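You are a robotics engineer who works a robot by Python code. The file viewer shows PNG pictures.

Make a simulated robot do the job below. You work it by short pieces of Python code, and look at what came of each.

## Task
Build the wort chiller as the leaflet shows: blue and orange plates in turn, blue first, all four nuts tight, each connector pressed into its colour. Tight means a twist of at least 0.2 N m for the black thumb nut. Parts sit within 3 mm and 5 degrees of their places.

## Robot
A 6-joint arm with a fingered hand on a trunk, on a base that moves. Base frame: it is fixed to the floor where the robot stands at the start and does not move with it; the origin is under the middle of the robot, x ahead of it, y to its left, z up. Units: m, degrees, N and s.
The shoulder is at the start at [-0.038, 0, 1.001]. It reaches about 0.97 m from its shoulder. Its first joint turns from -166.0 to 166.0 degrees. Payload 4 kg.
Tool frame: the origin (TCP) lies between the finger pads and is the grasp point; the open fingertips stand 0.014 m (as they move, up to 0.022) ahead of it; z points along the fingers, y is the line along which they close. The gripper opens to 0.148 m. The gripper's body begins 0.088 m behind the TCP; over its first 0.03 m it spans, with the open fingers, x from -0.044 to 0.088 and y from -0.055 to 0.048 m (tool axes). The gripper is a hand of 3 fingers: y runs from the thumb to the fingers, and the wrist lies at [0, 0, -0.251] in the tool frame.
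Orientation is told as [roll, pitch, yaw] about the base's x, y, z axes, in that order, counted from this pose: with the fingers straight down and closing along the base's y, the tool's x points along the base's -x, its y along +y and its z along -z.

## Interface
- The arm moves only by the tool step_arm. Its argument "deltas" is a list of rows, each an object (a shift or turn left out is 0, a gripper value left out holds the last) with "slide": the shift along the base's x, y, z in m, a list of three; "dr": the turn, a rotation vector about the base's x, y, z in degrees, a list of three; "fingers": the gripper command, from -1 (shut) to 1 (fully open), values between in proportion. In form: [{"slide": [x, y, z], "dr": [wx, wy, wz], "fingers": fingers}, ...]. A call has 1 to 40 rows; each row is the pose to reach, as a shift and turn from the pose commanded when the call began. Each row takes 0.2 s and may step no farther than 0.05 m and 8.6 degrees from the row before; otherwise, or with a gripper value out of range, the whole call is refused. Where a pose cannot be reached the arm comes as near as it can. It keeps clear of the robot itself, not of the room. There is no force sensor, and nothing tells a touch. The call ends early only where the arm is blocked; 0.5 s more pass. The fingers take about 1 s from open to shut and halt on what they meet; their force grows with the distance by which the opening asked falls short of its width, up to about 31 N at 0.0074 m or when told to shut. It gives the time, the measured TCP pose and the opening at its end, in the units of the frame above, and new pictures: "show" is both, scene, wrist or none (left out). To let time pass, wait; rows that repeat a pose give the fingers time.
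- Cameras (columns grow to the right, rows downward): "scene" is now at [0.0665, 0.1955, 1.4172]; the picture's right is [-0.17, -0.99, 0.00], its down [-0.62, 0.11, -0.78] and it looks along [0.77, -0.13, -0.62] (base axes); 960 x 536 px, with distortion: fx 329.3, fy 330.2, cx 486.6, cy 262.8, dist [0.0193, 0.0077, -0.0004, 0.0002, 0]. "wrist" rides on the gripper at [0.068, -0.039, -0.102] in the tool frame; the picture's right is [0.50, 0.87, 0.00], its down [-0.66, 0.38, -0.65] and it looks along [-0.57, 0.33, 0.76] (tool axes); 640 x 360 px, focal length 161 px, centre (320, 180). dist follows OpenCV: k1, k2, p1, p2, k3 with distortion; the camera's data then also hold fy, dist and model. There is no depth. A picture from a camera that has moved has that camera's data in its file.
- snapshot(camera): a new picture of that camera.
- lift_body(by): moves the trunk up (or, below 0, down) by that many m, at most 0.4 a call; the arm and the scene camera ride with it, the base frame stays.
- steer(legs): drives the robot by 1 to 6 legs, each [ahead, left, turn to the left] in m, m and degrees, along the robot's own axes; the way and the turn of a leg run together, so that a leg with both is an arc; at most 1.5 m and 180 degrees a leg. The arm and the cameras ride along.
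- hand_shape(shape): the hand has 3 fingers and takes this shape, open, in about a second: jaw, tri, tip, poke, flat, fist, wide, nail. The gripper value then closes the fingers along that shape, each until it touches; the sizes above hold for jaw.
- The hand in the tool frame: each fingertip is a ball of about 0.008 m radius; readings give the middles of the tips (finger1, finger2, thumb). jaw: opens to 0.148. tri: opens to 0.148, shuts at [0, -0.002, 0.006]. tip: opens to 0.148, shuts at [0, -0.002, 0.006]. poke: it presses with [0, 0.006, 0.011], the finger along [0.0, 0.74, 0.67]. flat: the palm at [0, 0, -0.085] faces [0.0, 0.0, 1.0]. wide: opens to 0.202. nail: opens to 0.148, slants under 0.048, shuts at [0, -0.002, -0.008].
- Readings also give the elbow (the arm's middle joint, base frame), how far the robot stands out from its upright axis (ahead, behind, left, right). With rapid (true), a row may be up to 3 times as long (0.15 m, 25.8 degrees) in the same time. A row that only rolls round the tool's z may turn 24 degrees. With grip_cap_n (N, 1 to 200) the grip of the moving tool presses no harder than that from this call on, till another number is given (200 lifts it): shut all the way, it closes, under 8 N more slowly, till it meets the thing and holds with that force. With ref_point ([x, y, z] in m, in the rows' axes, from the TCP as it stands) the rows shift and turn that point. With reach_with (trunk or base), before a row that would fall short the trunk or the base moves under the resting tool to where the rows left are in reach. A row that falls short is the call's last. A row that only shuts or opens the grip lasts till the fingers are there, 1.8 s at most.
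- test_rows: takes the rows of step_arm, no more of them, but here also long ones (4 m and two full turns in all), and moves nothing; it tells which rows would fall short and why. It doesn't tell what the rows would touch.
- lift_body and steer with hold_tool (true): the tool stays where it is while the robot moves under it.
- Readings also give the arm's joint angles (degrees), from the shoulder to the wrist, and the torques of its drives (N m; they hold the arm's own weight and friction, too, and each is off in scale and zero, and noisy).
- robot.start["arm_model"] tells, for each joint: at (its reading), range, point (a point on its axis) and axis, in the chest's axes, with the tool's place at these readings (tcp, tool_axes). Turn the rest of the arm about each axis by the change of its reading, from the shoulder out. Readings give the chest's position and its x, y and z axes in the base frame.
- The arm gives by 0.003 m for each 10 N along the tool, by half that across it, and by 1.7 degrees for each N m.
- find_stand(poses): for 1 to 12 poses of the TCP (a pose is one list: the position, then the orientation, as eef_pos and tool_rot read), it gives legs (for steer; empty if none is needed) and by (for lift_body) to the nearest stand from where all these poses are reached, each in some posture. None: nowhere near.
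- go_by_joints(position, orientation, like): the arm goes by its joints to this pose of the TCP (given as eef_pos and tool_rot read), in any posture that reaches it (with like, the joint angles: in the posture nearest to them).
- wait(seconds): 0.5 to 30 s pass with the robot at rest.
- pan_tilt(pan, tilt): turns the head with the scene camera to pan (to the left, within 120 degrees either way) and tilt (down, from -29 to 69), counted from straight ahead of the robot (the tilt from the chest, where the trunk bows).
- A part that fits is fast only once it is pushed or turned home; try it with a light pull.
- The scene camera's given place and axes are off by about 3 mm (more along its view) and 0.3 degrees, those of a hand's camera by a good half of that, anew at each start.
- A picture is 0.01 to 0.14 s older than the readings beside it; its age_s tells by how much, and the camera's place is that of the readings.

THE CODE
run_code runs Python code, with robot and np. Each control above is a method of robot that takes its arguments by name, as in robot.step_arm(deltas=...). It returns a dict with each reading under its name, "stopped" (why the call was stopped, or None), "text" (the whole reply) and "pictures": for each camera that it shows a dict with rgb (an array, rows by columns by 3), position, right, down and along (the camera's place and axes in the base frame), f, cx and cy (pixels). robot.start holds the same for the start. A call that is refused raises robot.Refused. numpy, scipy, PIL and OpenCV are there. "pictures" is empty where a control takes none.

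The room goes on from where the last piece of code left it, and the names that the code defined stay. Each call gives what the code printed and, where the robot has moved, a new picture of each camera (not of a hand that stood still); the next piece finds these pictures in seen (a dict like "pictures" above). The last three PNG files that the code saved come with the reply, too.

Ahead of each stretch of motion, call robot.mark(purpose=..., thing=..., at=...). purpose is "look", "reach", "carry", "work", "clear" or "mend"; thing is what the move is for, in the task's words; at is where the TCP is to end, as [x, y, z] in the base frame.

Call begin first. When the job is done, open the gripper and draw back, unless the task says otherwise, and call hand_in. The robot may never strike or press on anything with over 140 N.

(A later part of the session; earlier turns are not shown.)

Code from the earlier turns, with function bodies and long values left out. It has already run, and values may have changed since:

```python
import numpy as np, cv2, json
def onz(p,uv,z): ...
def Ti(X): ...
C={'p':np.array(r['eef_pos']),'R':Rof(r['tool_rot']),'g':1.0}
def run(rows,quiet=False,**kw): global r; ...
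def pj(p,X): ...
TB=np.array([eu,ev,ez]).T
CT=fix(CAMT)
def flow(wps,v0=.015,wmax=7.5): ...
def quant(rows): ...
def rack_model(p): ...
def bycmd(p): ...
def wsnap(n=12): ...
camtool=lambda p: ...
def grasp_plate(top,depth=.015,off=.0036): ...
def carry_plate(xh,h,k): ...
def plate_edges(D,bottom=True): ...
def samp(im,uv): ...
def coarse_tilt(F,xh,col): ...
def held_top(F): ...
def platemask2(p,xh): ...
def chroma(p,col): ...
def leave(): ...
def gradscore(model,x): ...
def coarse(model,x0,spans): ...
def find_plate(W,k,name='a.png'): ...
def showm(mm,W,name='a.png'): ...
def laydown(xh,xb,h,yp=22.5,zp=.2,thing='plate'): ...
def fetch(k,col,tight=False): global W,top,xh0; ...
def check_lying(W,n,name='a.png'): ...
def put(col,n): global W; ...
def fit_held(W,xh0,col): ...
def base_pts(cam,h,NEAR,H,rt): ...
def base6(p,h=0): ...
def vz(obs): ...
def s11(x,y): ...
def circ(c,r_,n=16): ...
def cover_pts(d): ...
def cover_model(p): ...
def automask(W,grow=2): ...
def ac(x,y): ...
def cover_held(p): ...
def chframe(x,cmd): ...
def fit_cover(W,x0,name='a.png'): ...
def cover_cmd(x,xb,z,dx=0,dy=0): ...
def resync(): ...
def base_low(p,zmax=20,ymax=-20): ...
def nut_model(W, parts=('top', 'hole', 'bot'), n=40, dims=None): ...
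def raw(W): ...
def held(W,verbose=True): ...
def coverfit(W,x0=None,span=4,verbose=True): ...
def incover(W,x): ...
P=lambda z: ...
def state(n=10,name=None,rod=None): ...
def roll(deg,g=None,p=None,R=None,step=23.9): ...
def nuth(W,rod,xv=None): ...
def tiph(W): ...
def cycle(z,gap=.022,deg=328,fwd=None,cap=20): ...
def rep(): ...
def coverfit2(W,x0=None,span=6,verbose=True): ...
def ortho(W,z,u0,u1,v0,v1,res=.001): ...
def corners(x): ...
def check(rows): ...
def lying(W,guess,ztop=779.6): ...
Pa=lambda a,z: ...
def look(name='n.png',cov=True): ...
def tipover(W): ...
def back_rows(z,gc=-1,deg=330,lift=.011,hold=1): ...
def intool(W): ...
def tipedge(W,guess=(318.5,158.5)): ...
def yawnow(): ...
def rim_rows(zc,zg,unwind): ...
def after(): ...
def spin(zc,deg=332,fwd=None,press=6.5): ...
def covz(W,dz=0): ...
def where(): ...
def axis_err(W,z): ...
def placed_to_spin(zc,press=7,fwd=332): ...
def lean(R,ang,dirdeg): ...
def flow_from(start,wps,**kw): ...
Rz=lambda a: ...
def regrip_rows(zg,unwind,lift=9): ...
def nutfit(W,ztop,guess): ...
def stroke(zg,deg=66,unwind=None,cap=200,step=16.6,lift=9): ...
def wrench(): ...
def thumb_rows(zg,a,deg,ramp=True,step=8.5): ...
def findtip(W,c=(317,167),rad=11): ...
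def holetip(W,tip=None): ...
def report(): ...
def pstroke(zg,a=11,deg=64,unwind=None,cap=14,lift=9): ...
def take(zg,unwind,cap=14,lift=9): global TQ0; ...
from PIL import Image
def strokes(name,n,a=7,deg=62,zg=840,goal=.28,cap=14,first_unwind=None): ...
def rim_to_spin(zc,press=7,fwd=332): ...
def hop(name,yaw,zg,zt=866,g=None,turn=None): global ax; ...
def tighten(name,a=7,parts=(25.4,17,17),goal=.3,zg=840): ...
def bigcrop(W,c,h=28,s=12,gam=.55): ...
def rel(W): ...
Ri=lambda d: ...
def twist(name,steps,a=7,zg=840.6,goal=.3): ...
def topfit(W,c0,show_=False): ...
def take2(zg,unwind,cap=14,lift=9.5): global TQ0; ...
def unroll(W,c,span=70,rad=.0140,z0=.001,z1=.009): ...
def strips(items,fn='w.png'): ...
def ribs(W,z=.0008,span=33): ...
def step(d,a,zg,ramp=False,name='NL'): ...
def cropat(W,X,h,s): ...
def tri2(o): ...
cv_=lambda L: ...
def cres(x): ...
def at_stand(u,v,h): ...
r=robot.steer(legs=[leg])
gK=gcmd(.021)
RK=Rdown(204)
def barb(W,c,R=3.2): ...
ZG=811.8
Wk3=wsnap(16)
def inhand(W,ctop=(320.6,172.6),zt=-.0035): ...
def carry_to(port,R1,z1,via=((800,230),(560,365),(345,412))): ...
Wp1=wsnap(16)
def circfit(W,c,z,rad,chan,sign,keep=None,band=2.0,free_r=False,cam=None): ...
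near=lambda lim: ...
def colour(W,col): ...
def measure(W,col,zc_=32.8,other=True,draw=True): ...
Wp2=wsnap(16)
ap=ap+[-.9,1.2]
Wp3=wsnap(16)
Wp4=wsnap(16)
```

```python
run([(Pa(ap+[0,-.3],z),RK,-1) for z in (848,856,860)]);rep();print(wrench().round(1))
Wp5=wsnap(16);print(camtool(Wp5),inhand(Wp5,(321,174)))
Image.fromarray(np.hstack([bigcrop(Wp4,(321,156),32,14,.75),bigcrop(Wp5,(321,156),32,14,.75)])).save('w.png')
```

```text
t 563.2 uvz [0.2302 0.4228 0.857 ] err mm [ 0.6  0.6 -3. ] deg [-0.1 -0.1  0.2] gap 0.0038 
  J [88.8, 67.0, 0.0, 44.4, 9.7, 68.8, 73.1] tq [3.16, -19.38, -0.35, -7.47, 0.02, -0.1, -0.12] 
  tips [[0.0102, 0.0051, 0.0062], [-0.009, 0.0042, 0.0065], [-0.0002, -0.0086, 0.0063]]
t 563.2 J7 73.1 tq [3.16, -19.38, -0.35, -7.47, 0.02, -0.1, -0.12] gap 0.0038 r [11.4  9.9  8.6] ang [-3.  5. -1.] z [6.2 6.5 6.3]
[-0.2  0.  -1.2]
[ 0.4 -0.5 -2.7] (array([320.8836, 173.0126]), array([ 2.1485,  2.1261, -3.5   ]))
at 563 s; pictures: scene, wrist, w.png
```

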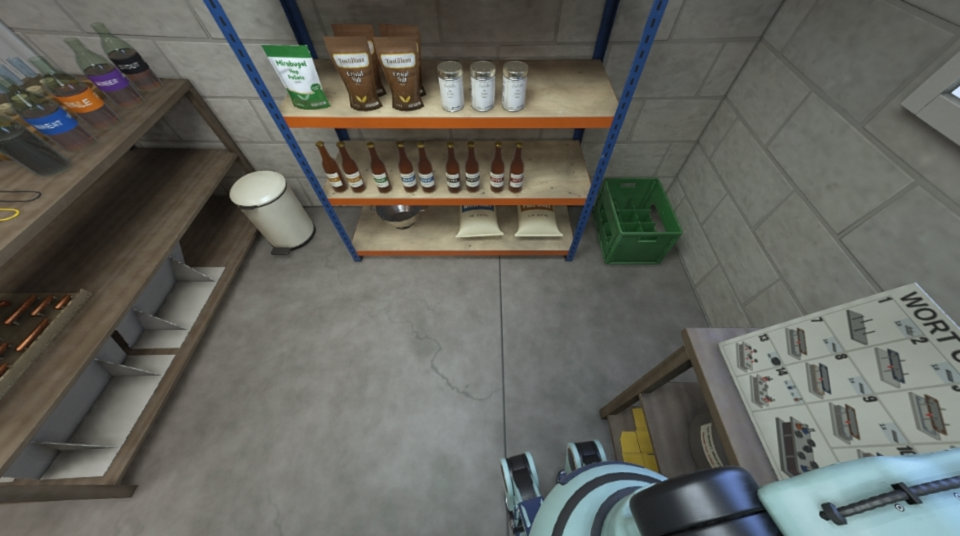

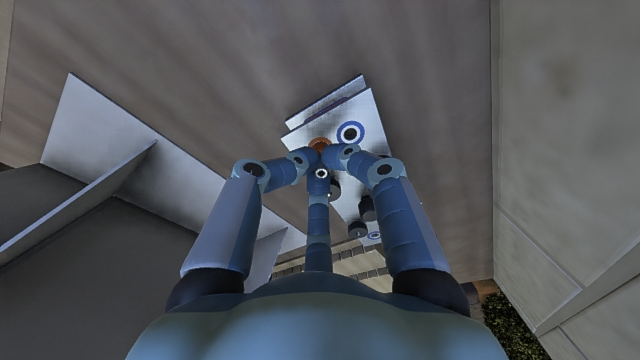

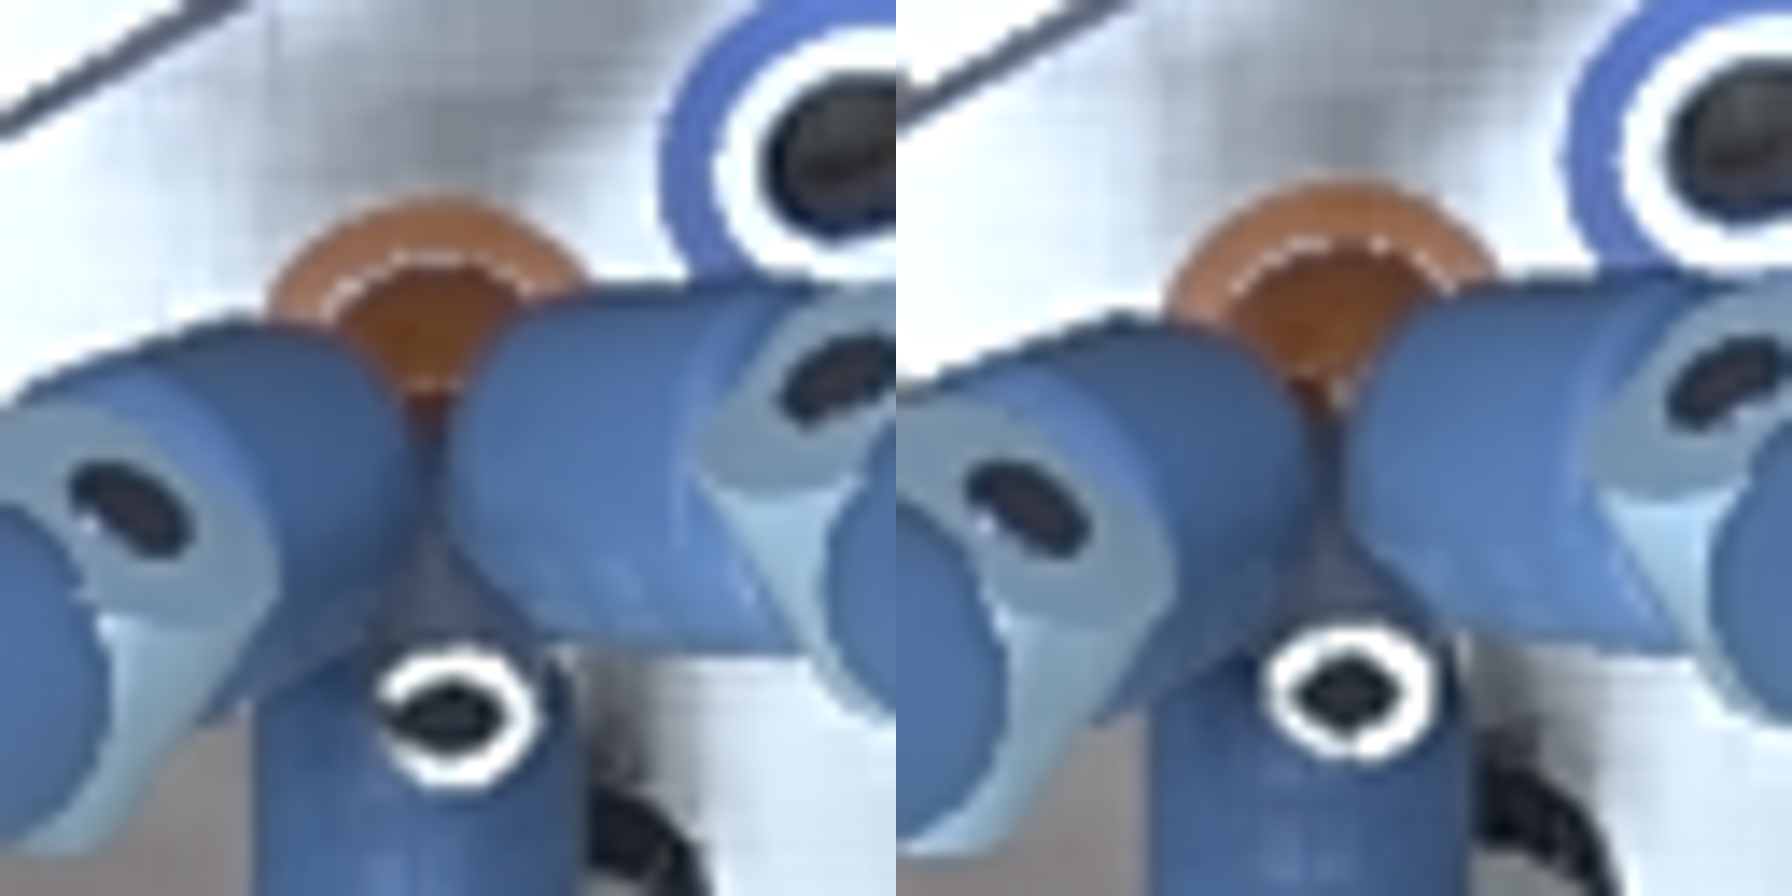

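```python
run([(Pa(ap+[0,-.3],863),RK,-1)]);rep();print(wrench().round(1))
Wp6=wsnap(16);print(camtool(Wp6),inhand(Wp6,(321,173)))
Image.fromarray(np.hstack([bigcrop(Wp5,(321,156),32,14,.75),bigcrop(Wp6,(321,156),32,14,.75)])).save('w.png')
```

```text
t 563.8 uvz [0.2304 0.4235 0.8588] err mm [ 0.8  1.3 -4.2] deg [-0.1 -0.   0.2] gap 0.003 
  J [88.8, 67.1, 0.0, 43.8, 9.7, 69.3, 73.1] tq [3.5, -22.37, -0.37, -9.74, 0.0, -0.21, -0.12] 
  tips [[0.01, 0.0052, 0.0076], [-0.0089, 0.0043, 0.0063], [-0.0002, -0.0086, 0.0063]]
t 563.8 J7 73.1 tq [3.5, -22.37, -0.37, -9.74, 0.0, -0.21, -0.12] gap 0.003 r [11.3  9.9  8.6] ang [-3.  4. -1.] z [7.6 6.3 6.3]
[-0.1 -0.6 -5.9]
[ 0.   1.3 -4.2] (array([321.5809, 171.6235]), array([ 3.5889,  1.8978, -3.5   ]))
at 564 s; pictures: scene, wrist, w.png
```

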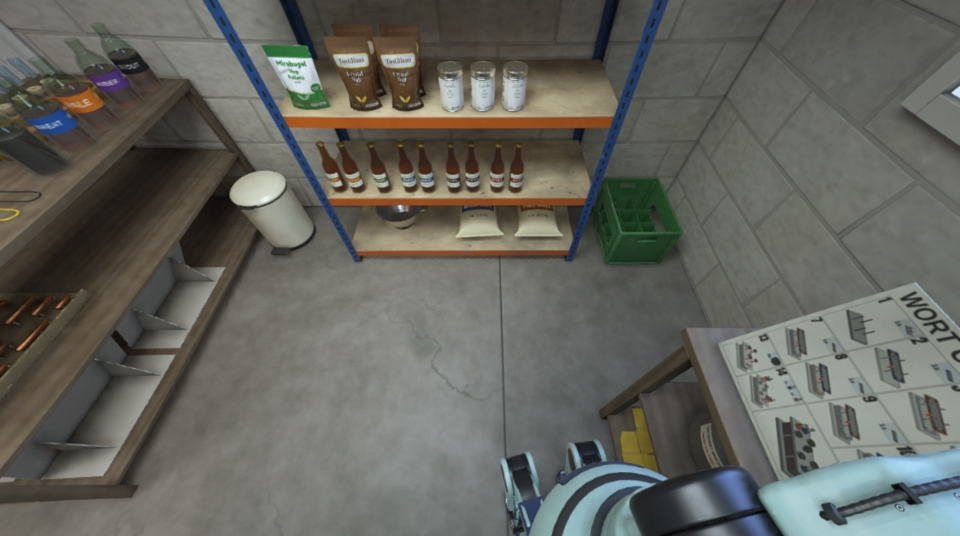

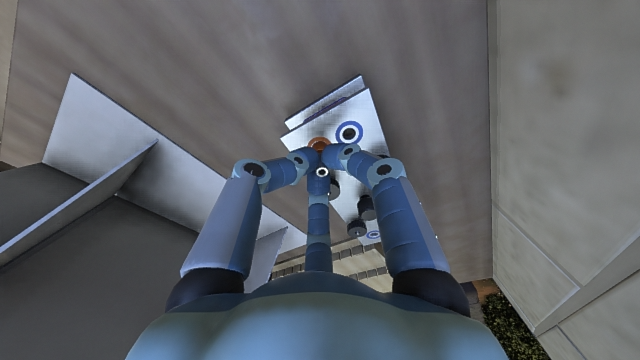

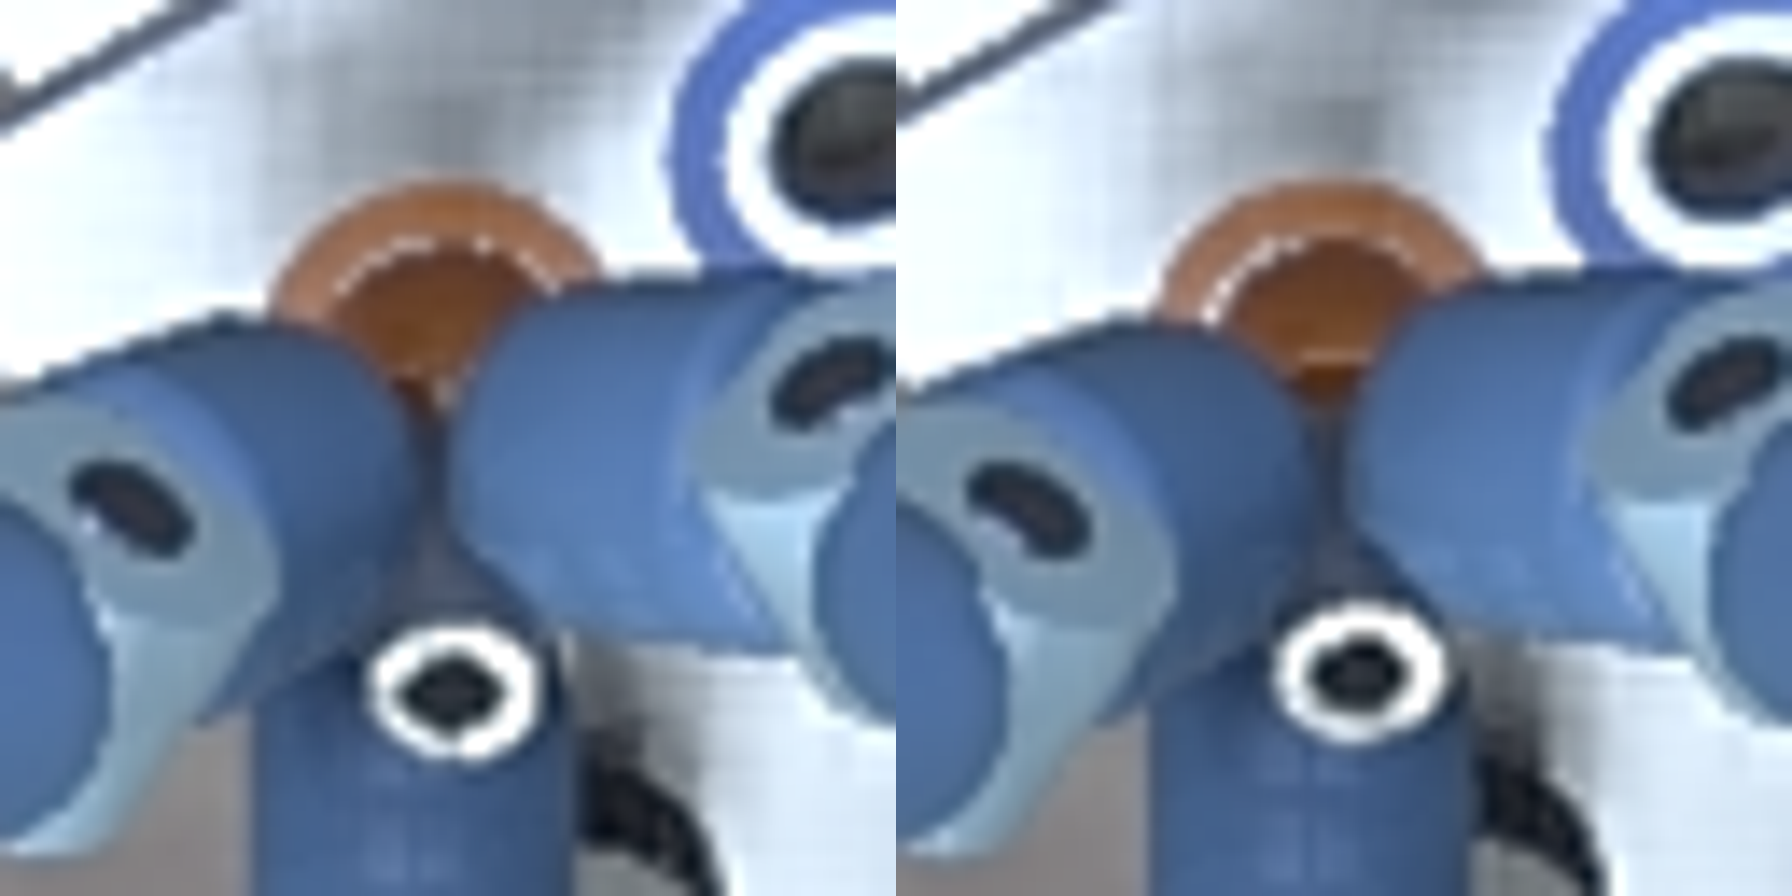

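```python
robot.mark(purpose='clear',thing='orange connector',at=[float(x) for x in Pa(ap,885)])
ar=ap+[-.4,-1.1]
run([(Pa(ar,857.5),RK,-1),(Pa(ar,857.5),RK,gK),(Pa(ar,868),RK,gK),(Pa(ar,884),RK,gK)])
Wr1=wsnap(16)
Image.fromarray(Wr1['rgb'][80:200,250:390]).resize((1400,1200),Image.BICUBIC).save('w.png')
```

```text
t 565.7 uvz [0.229  0.4233 0.8833] err mm [-0.2  1.9 -0.7] deg [ 0.  -0.1  0.2] gap 0.0209 
  J [89.0, 65.3, 0.0, 43.5, 9.6, 71.3, 73.3] tq [2.58, -18.4, -0.34, -6.62, 0.03, -0.12, -0.12] 
  tips [[0.0156, 0.0107, 0.0057], [-0.0162, 0.0084, 0.0056], [0.0005, -0.0184, 0.0065]]
at 566 s; pictures: scene, wrist, w.png
```

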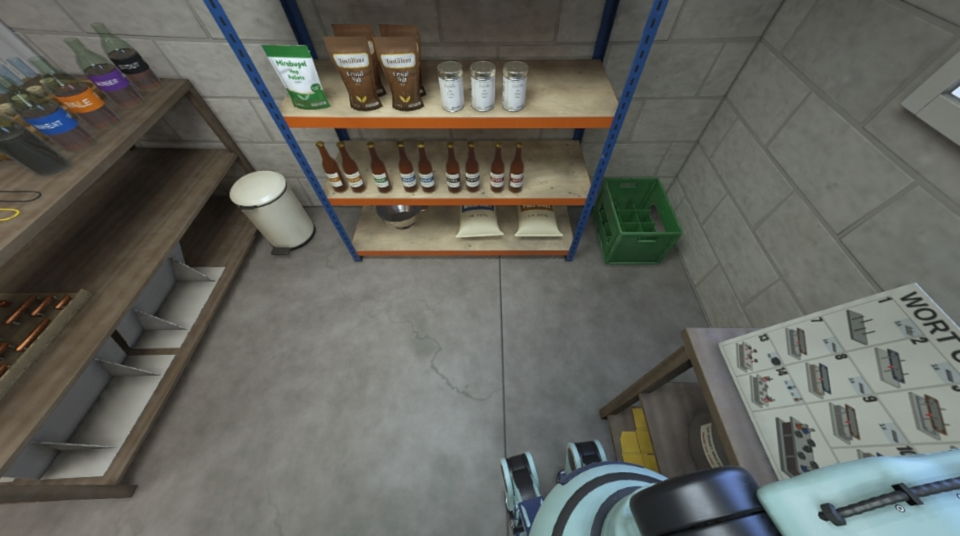

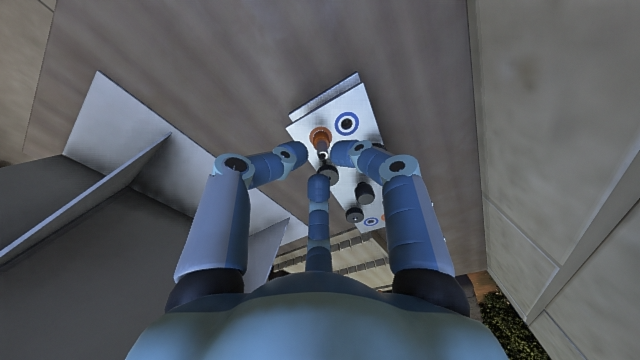

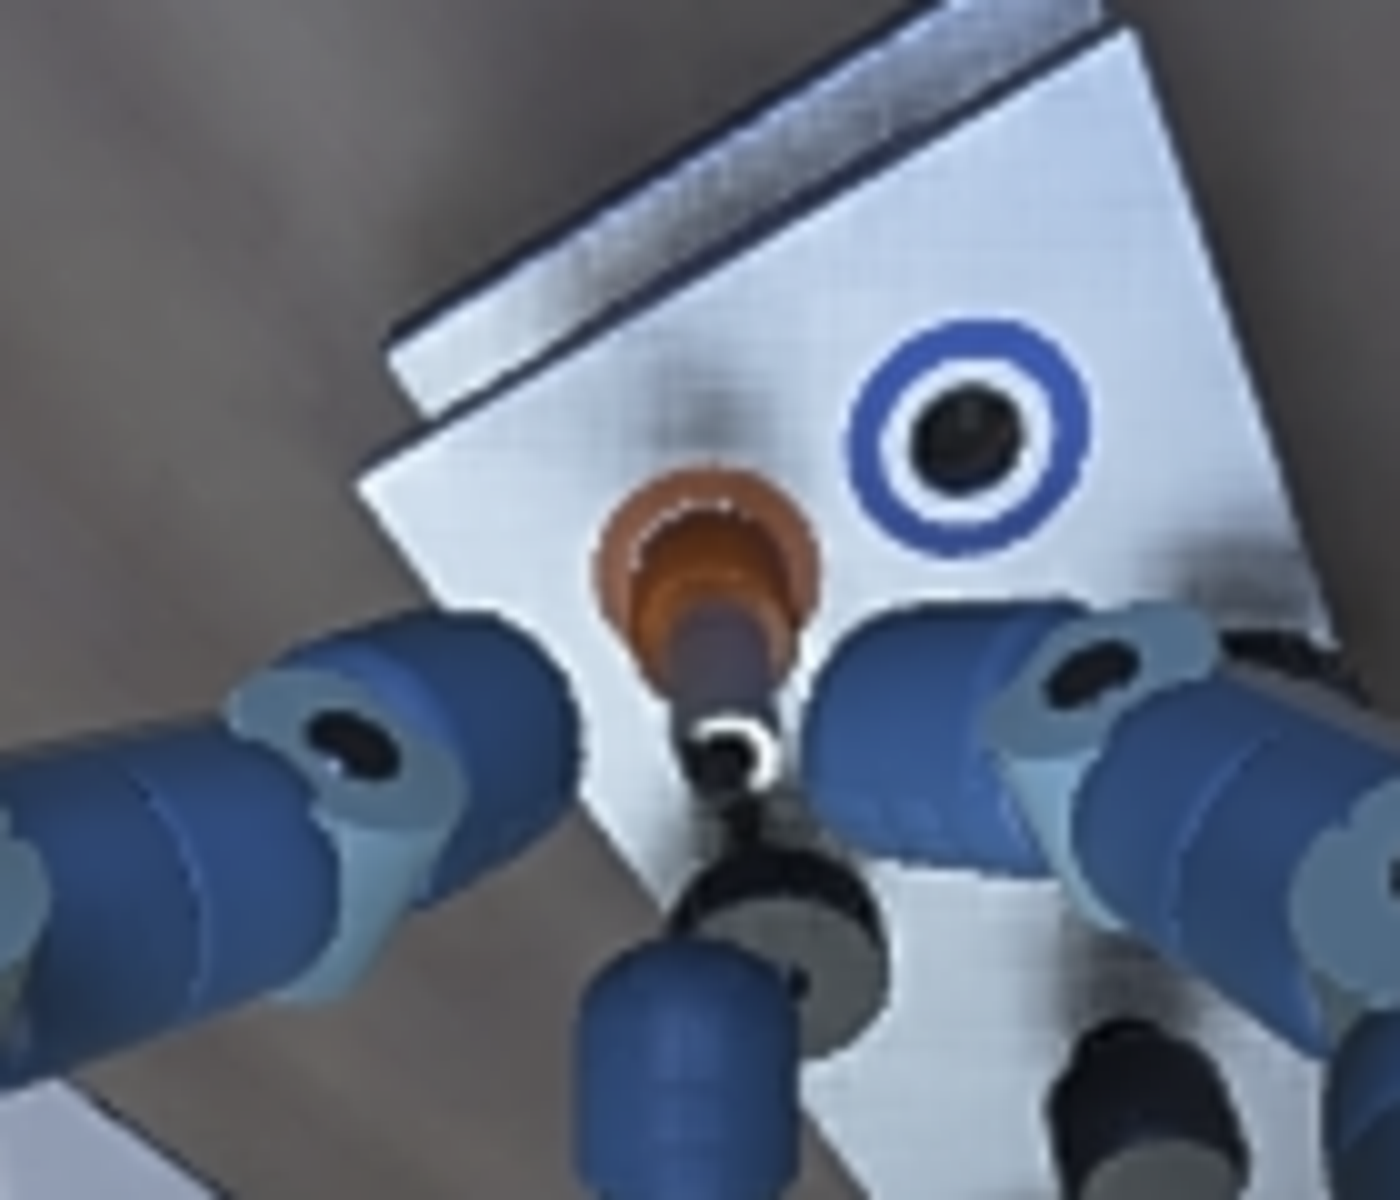

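```python
def tilt_of(W,col,ctop,zoff=0):
    pc=measure(W,col,draw=False);zp=W['cmd'][0][2]*1e3-823.3+zoff
    top=onz(CT,ctop,(zp-36.3)*1e-3)[:2]*1e3;d=top-pc;Rt=W['cmd'][1]
    w=(Rt@[d[0],d[1],-36.3])@TB;print('top - foot (u,v) mm',w[:2].round(2),'tilt',np.degrees(np.arctan(np.hypot(*w[:2])/w[2])).round(1))
tilt_of(Wr1,'o',(321.7,155.2))
c,rad,p_,e=circfit(Wr1,onz(CT,(346.4,123.2),.0607)[:2]*1e3,60.7,12.35,Wr1['f32'].mean(2),1,free_r=True);print(c,rad,e)
Lf=Ti(Wr1['cmd'][0]+RK@np.r_[c*1e-3,.0607])*1e3;print(Lf,camtool(Wr1))
c,rad,p_,e=circfit(Wp1,onz(CT,(349,125.4),.0537)[:2]*1e3,53.7,12.35,Wp1['f32'].mean(2),1,free_r=True);print(c,rad,e,Ti(Wp1['cmd'][0]+RK@np.r_[c*1e-3,.0537])*1e3,Ti(Wp1['cmd'][0]+RK@[.00205,.00385,.0537])*1e3)
Image.fromarray(bigcrop(Wr1,(321,146),22,24,.75)).save('w.png')
```

```text
port [0.76 2.72] 12.29 [0.98 2.57] 8.74 [0.21 3.52] 8.52 z 60.7
top - foot (u,v) mm [0.71 0.91] tilt 1.8
[26.8479 18.2583] 12.385160017698297 0.064321442996909
[234.9597 453.3531 823.3   ] [-0.1  1.9  0.5]
[28.2235 19.2977] 12.350880952536539 0.05247785406532568 [235.2498 454.2326 823.3   ] [231.7833 424.0387 823.3   ]
at 566 s; pictures: w.png
```

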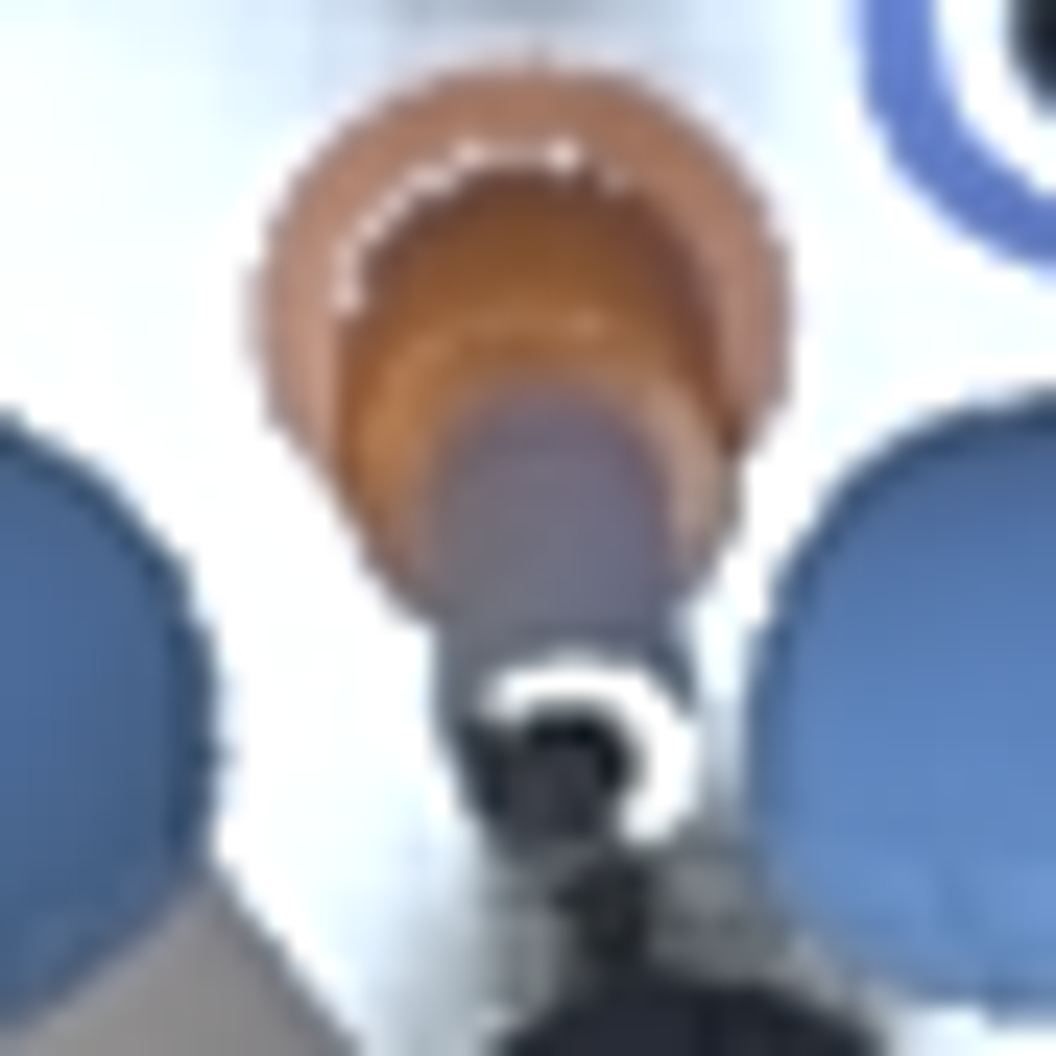

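```python
def levelcam(W):
    """the wrist camera in upright axes at the tool's place"""
    p,_=W['cmd'];q=dict(CT);q['position']=RK.T@(np.array(W['position'])-p)
    for k in('right','down','along'): q[k]=RK.T@np.array(W[k])
    return q
print(np.round(levelcam(Wr1)['position']-CT['position'],5),np.round(levelcam(Wr1)['along']-CT['along'],5))
RL=lean(RK,3,250);a2=np.array([954.6,137.4])
robot.mark(purpose='reach',thing='blue connector',at=[float(x) for x in Pa(a2,811.8)])
def fetch(a,R1,via=((345,412),(560,365),(800,240))):
    p0=Ti(C['p'])[:2]*1e3;wps=[(Pa(p0+[12,-1],898),C['R'],gK,.028,.015)]
    for v_ in via:
        if v_[0]>p0[0]+90 and v_[0]<a[0]-100: wps.append((Pa(v_,898),R1,gK,.047,.12))
    wps+=[(Pa(a,868),R1,gK,.024,.035),(Pa(a,836),R1,gK,.008)]
    return flow(wps,v0=.014)
rows=fetch(a2,RL);check(rows)
for p_,R_,g_ in rows: print((Ti(p_)*1e3).round(0),end=' ')
run(rows);Wk=wsnap(16);print(camtool(Wk))
b=barb(Wk,pj(Wk,Pa(a2+[1,1.7],814))[0],2.6);X=Ti(onz(Wk,b,.814))*1e3;print(b,X)
Image.fromarray(Wk['rgb'][80:230,220:420]).resize((1200,900),Image.BICUBIC).save('w.png')
```

```text
[-0.0008 -0.0012 -0.0002] [-0.0041 -0.0016 -0.0023]
rows 22 clear 0.17 |J7| 72.0 |J1| 156.0 ik 0.0 elbow min 41.0 end [156.  79.   0.  41.   6.  66.   7.]
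[245. 420. 897.] [275. 418. 898.] [312. 414. 898.] [353. 408. 898.] [398. 400. 898.] [443. 391. 898.] [488. 380. 898.] [533. 366. 898.] [576. 351. 898.] [619. 332. 898.] [661. 312. 898.] [702. 291. 898.] [743. 269. 897.] [782. 247. 895.] [819. 225. 892.] [853. 204. 887.] [883. 185. 882.] [910. 167. 877.] [933. 152. 872.] [951. 140. 862.] [955. 137. 846.] [955. 137. 836.] t 570.6 uvz [0.9542 0.1374 0.8362] err mm [-0.4 -0.   0.2] deg [-0.1 -0.1  0.2] gap 0.0209 
  J [156.1, 79.1, 0.0, 40.8, 5.9, 66.2, 6.9] tq [0.72, -19.08, -0.3, -6.87, 0.07, -0.15, -0.12] 
  tips [[0.0156, 0.0107, 0.0057], [-0.0162, 0.0084, 0.0056], [0.0005, -0.0184, 0.0065]]
[-0.1 -0.2  0.3]
[319.9875 155.2318] [954.5511 138.8395 814.    ]
at 571 s; pictures: scene, wrist, w.png
```

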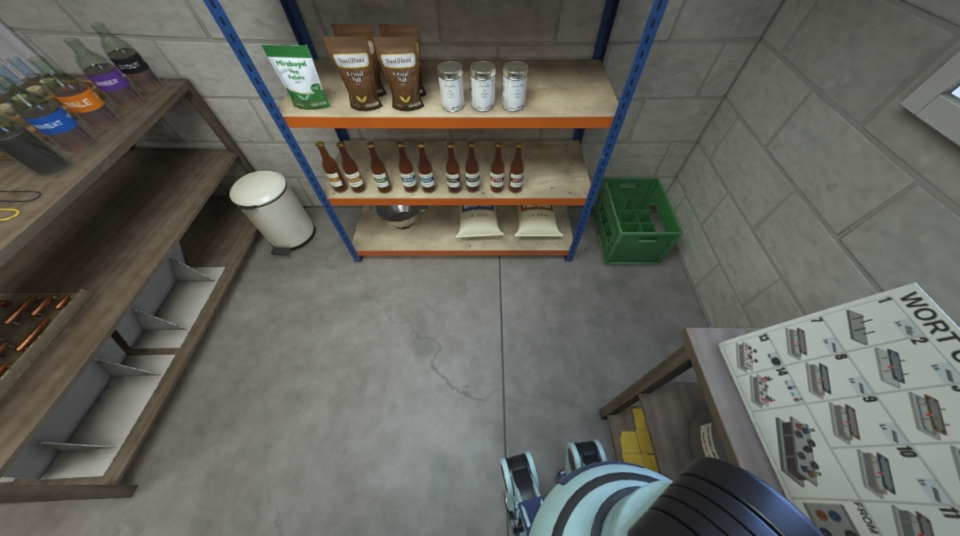

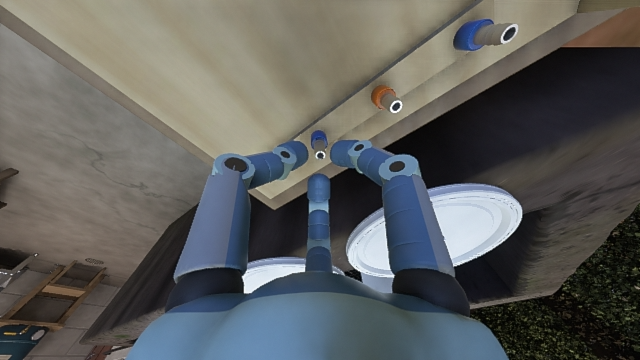

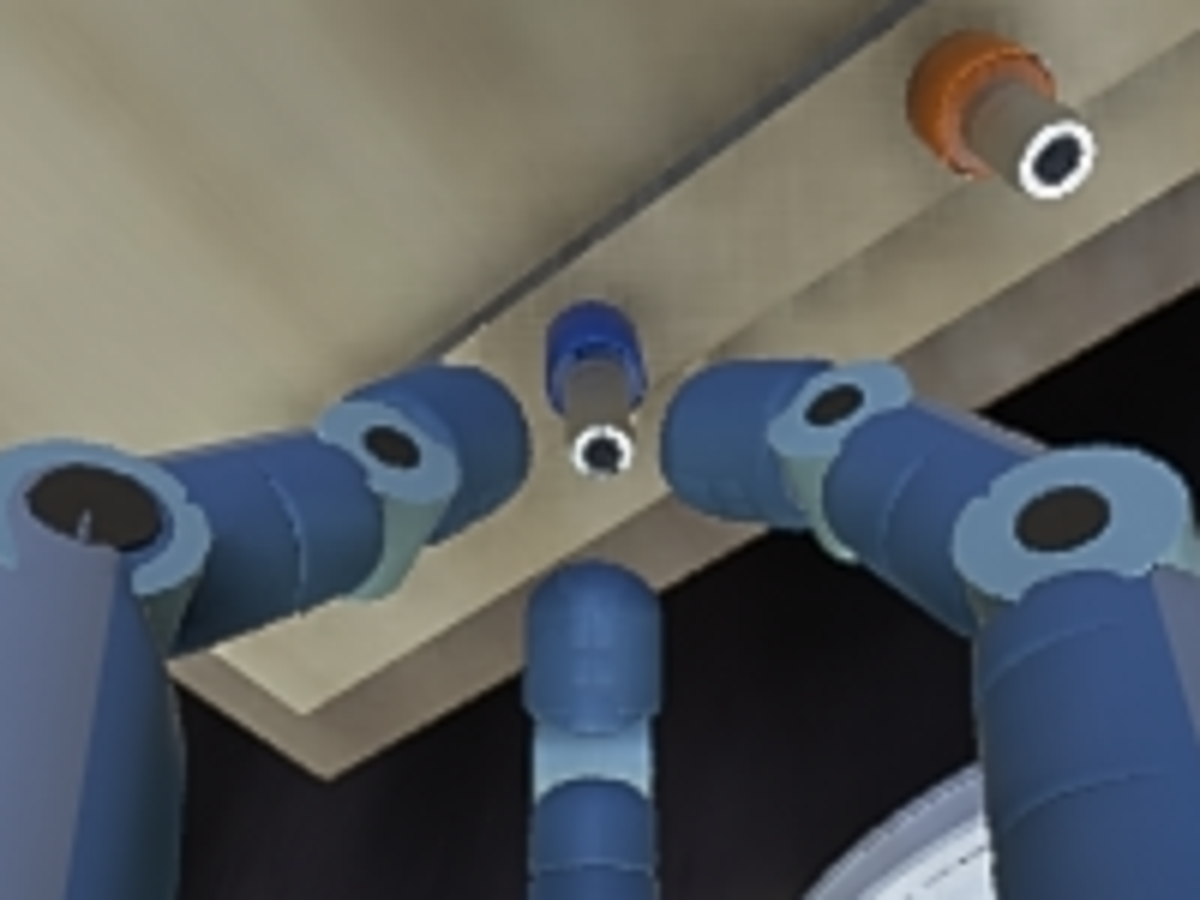

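```python
def pick(a,R1,thing,port):
    rows=[(Pa(a,827),R1,gK),(Pa(a,817),R1,gK),(Pa(a,ZG),R1,gK),(Pa(a,ZG),R1,-1),(Pa(a,ZG),R1,-1)]
    run(rows,quiet=True,grip_cap_n=8);rep();Wa=wsnap(12);zg_=r['eef_pos'][2]*1e3
    assert .002<r['finger_gap']<.008
    robot.mark(purpose='carry',thing=thing,at=[float(x) for x in Pa(port,856)])
    run([(Pa(a,z),R1,-1) for z in (816,823,832,842)],quiet=True);rep();Wb=wsnap(16);print('z at grip',round(zg_,1),camtool(Wa),camtool(Wb))
    Image.fromarray(np.hstack([bigcrop(Wa,(320,156),32,14,.75),bigcrop(Wb,(320,156),32,14,.75)])).save('w.png');return Wa,Wb
a2=np.array([954.1,138.8])
Wa2,Wb2=pick(a2,RL,'blue connector',(233.3,452.1))
```

```text
t 572.8 J7 7.0 tq [1.02, -19.06, -0.37, -6.97, 0.02, -0.11, -0.1] gap 0.0049 r [ 9.2 11.5  9.5] ang [-0. -1.  0.] z [5.9 4.9 6.1]
t 574.0 J7 7.1 tq [0.96, -18.5, -0.33, -7.13, 0.02, -0.03, -0.09] gap 0.0048 r [ 9.2 11.8  9.7] ang [-0. -0.  3.] z [5.9 6.1 5.4]
z at grip 811.6 [ 0.5  0.6 -0.2] [ 0.3 -1.1  0.4]
at 574 s; pictures: scene, wrist, w.png
```

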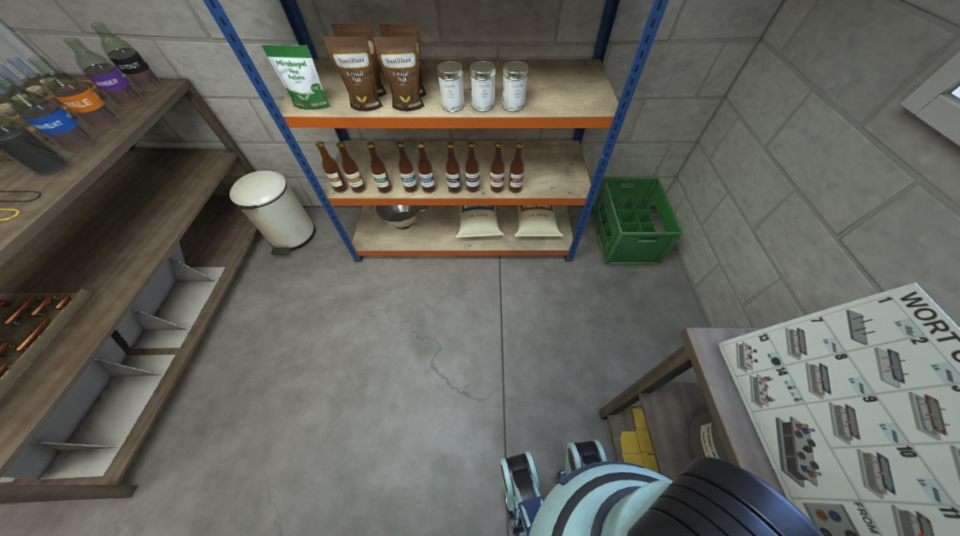

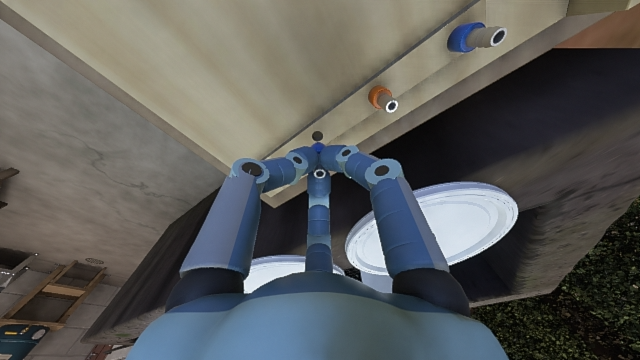

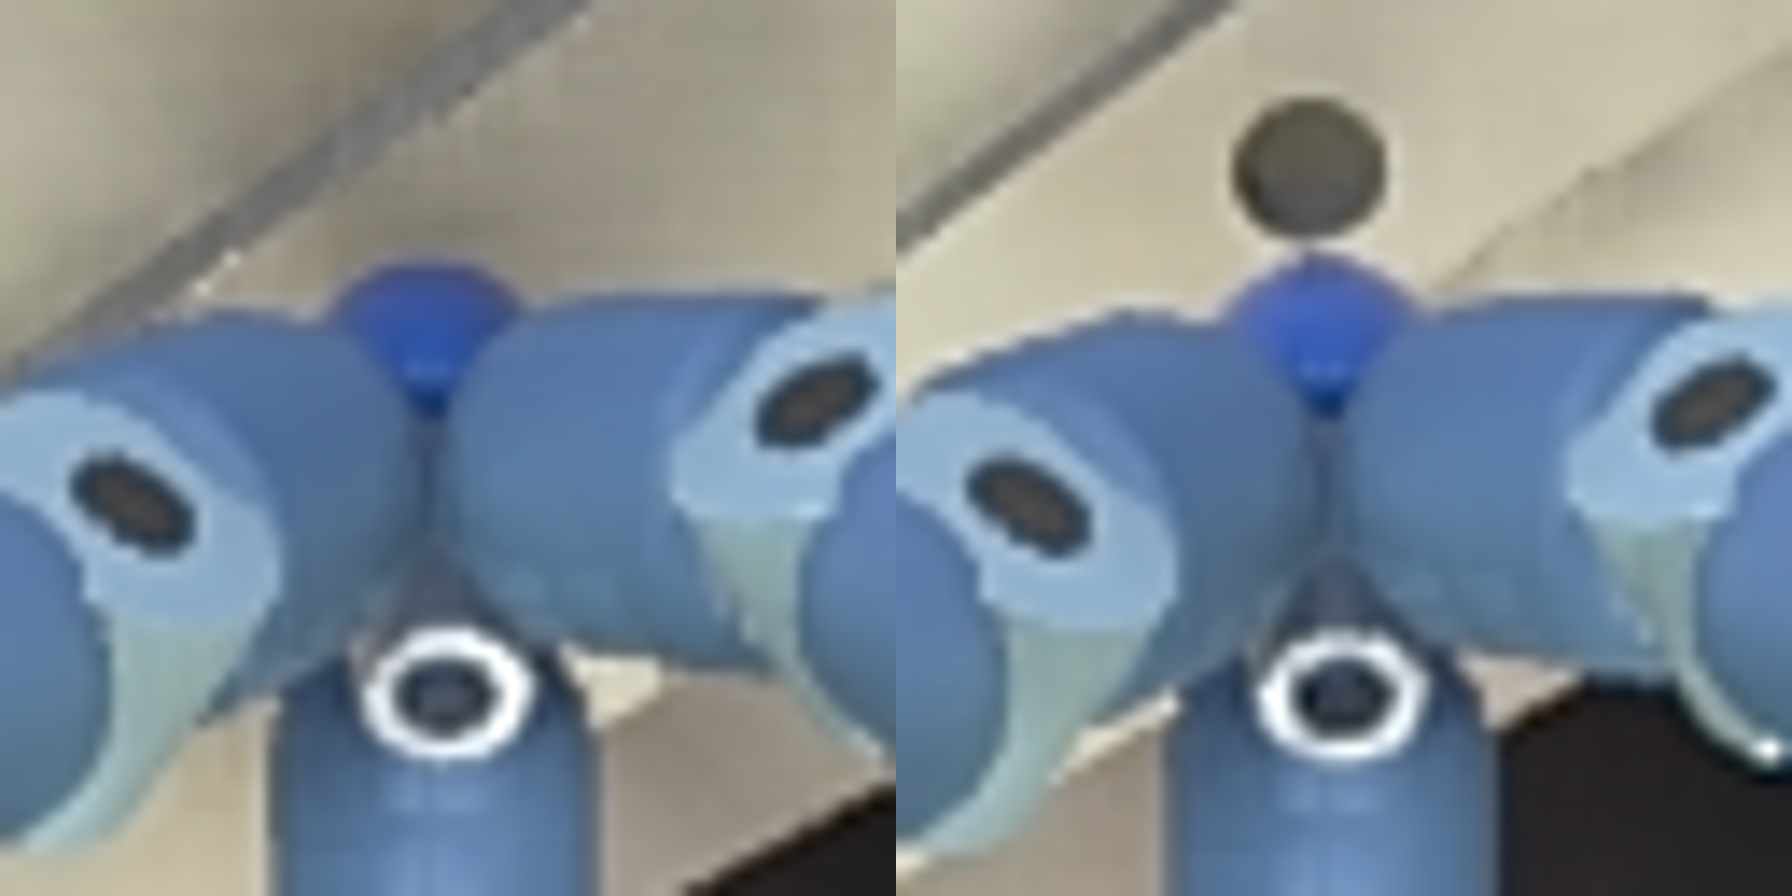

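```python
def foot(W,col,zf,c0=(0,0)):
    f=W['f32'];ch=(f[...,0]-f[...,2]) if col=='o' else (f[...,2]-f[...,0]);cam=levelcam(W)
    c,_,p_,e=circfit(W,c0,zf,8.5,ch,-1,near(50),band=2.2,cam=cam);c,_,p_,e=circfit(W,c,zf,8.5,ch,-1,near(50),band=1.6,cam=cam);return c
def top_(W,zt,c=(319.5,173)): return onz(levelcam(W),barb(W,c,2.8),zt*1e-3)[:2]*1e3
def port_(W,col,dz=0):
    cam=levelcam(W);zp=W['cmd'][0][2]*1e3-823.3+dz;ch=colour(W,col).astype(np.float32);g_=W['f32'].mean(2);a_=np.radians(np.arange(-120,61,10))
    best=max((np.mean(cv2.remap(np.clip(ch,0,60),*pj(cam,np.c_[[x,y]+10.6*np.c_[np.cos(a_),np.sin(a_)],np.full(len(a_),zp)]*1e-3).astype(np.float32).T[:,:,None],cv2.INTER_LINEAR))-np.mean(cv2.remap(np.clip(ch,0,60),*pj(cam,np.c_[[x,y]+14.2*np.c_[np.cos(a_),np.sin(a_)],np.full(len(a_),zp)]*1e-3).astype(np.float32).T[:,:,None],cv2.INTER_LINEAR)),x,y) for x in np.arange(-9,10,1.) for y in np.arange(-9,10,1.))
    c1,r1,p1,e1=circfit(W,best[1:],zp,12.35,g_,1,near(85),free_r=True,cam=cam);c1,_,p1,e1=circfit(W,c1,zp,12.35,g_,1,near(85),cam=cam,band=1.4)
    im=bigcrop(W,(320,152),32,14,.75).copy()
    for q_ in p1: cv2.circle(im,tuple(((q_-[288,120]+.5)*14).round().astype(int)),2,(0,255,0),-1)
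    W['draw']=im;return c1,r1
tow=lambda d:((RK@[d[0],d[1],0])@TB)[:2]
print('first one: foot',foot(Wk3,'o',32.8).round(2),'top',top_(Wk3,-3.5,(321,172.7)).round(2),'hole',circfit(Wk3,(1,.5),63.3,6.,Wk3['f32'].mean(2),1,cam=levelcam(Wk3))[0].round(2),'port',port_(Wp1,'o'))
f2=foot(Wb2,'b',33.9);t2=top_(Wb2,-2.4);print('foot',f2.round(2),'top',t2.round(2),'hole',circfit(Wb2,(0,0),64.3,6.,Wb2['f32'].mean(2),1,cam=levelcam(Wb2))[0].round(2))
pl=np.array([234.6,453.6])-tow(f2);print(pl)
rows=carry_to(pl,RL,877,via=((800,240),(560,368),(350,428)));check(rows);run(rows)
Wq=wsnap(16);print(camtool(Wq));pc,rad=port_(Wq,'b');t=top_(Wq,-2.4);print('port',pc.round(2),round(rad,2),'top',t.round(2),'foot',foot(Wq,'b',33.9,f2).round(2))
Image.fromarray(np.hstack([bigcrop(Wq,(320,152),32,14,.75),Wq['draw']])).save('w.png')
```

```text
first one: foot [-0.42  1.25] top [0.73 0.77] hole [0.82 0.68] port (array([0.5006, 2.62  ]), np.float64(12.39900946725128))
foot [-1.6   1.09] top [-1.23  0.52] hole [-0.28  0.8 ]
[232.956  454.6239]
rows 23 clear 0.151 |J7| 75.0 |J1| 155.0 ik 0.0 elbow min 28.0 end [89. 73.  0. 29.  8. 75. 75.]
t 579.0 uvz [0.2319 0.4567 0.876 ] err mm [-1.1  2.1 -1. ] deg [-0.1 -0.1  0.2] gap 0.0048 
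  J [89.1, 73.8, 0.0, 27.3, 7.8, 76.4, 74.9] tq [3.0, -19.31, -0.27, -6.85, 0.04, -0.18, -0.14] 
  tips [[0.0076, 0.0046, 0.0059], [-0.0102, 0.006, 0.0061], [0.0005, -0.0097, 0.0054]]
[-1.8  2.7 -1.8]
port [-4.13  1.22] 12.45 top [-1.02  1.03] foot [-2.66  0.73]
at 579 s; pictures: scene, wrist, w.png
```

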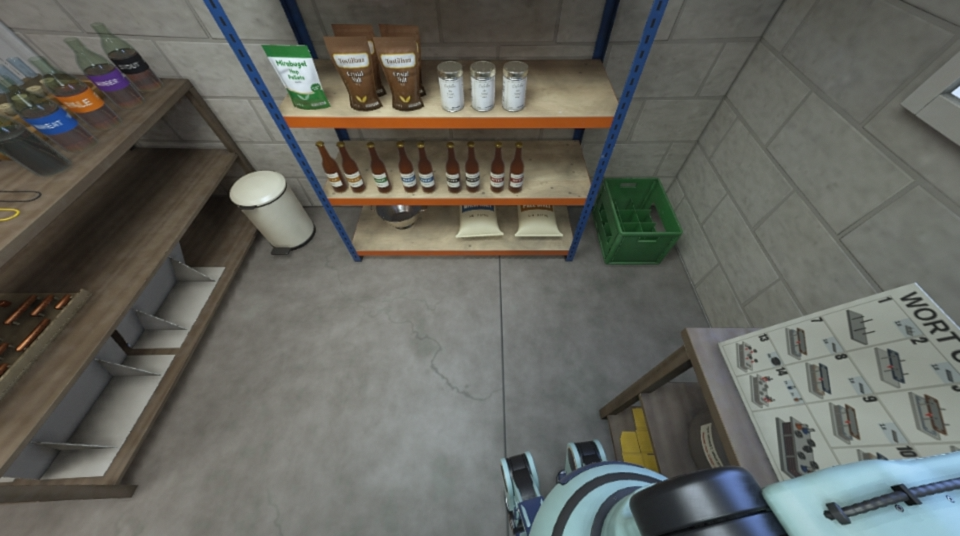

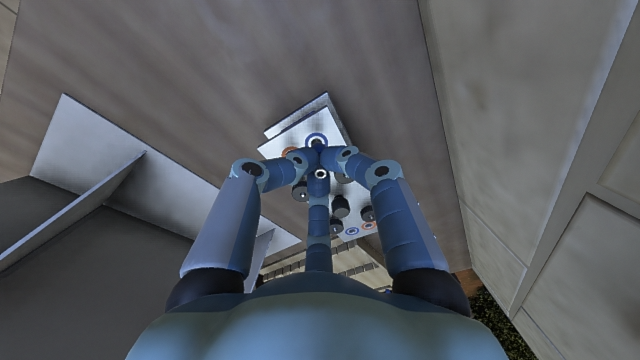

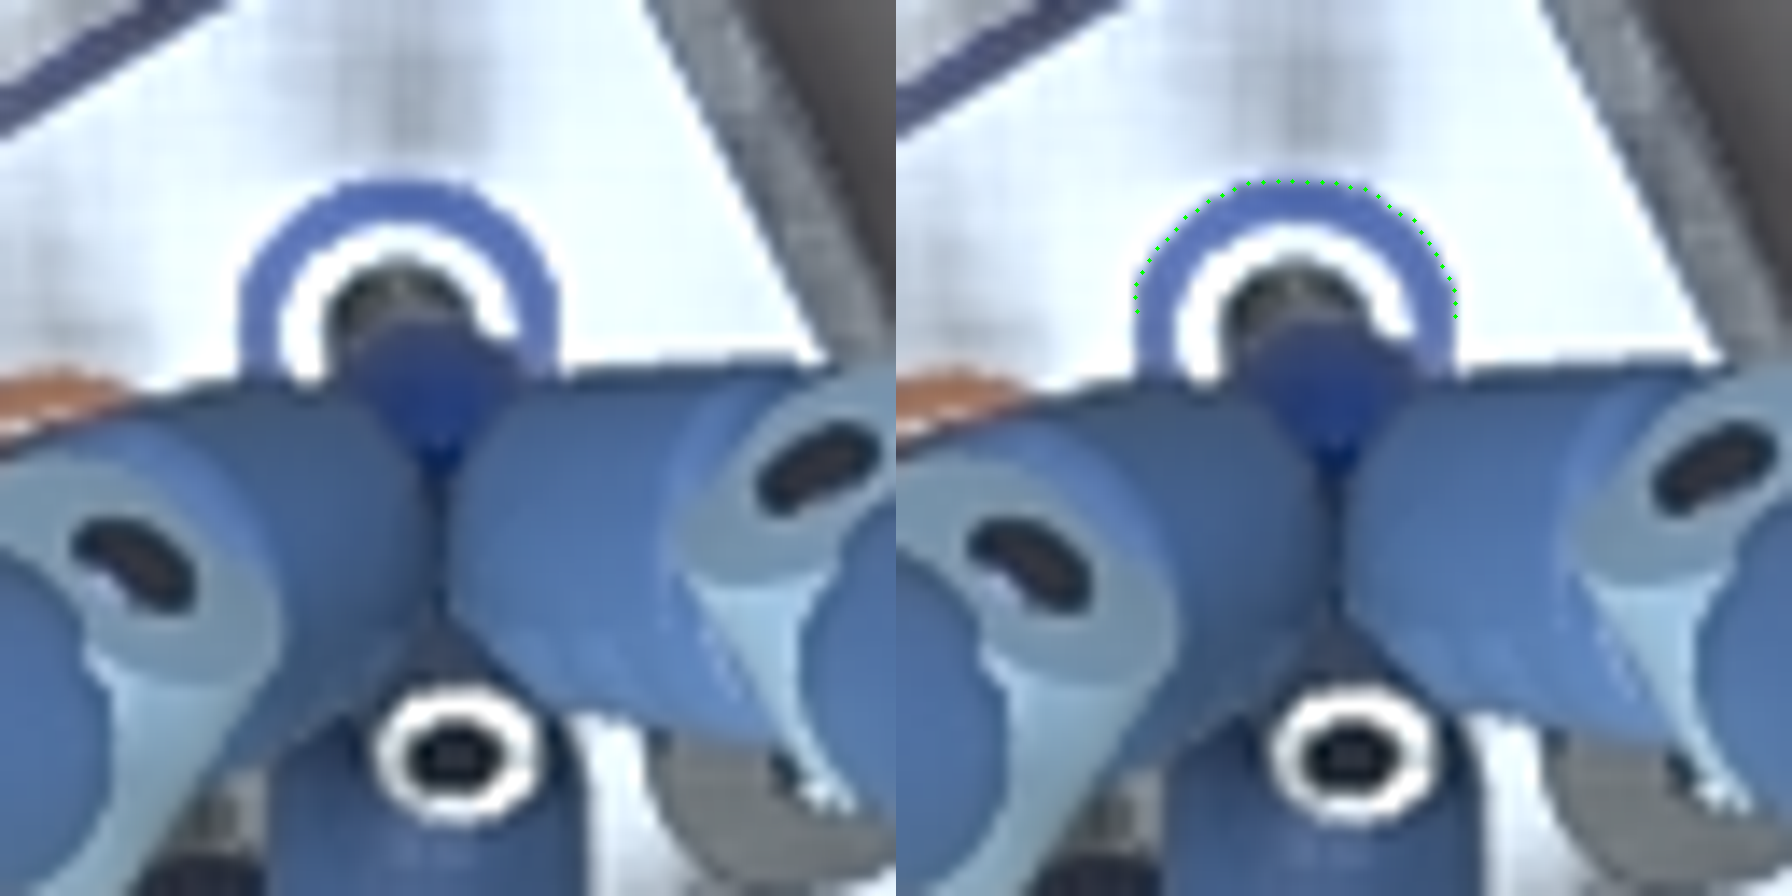

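```python
ap=pl+[.9,-2.4];TQ0=np.array(r['joint torques'])
run([(Pa(ap,z),RL,-1) for z in (872,868.5)])
Wq2=wsnap(16);ct=camtool(Wq2);dz=(ct[2]+(r['eef_pos'][2]-C['p'][2])*1e3)/2;pc,rad=port_(Wq2,'b',dz);t=top_(Wq2,-2.4);print(ct,'port',pc.round(2),round(rad,2),'top',t.round(2),'foot',foot(Wq2,'b',33.9,f2).round(2))
Image.fromarray(np.hstack([bigcrop(Wq2,(320,152),32,14,.75),Wq2['draw']])).save('w.png')
```

```text
t 579.7 uvz [0.234  0.4531 0.8675] err mm [ 0.1  0.8 -1. ] deg [-0.  -0.   0.3] gap 0.0048 
  J [89.1, 72.8, 0.0, 30.9, 7.9, 73.8, 74.6] tq [2.71, -19.06, -0.34, -7.19, -0.04, -0.17, -0.09] 
  tips [[0.0076, 0.0046, 0.0059], [-0.0102, 0.006, 0.0061], [0.0005, -0.0097, 0.0054]]
[ 0.5  1.  -0.9] port [-1.01  0.73] 12.34 top [-1.04  1.21] foot [-2.68  0.33]
at 580 s; pictures: scene, wrist, w.png
```

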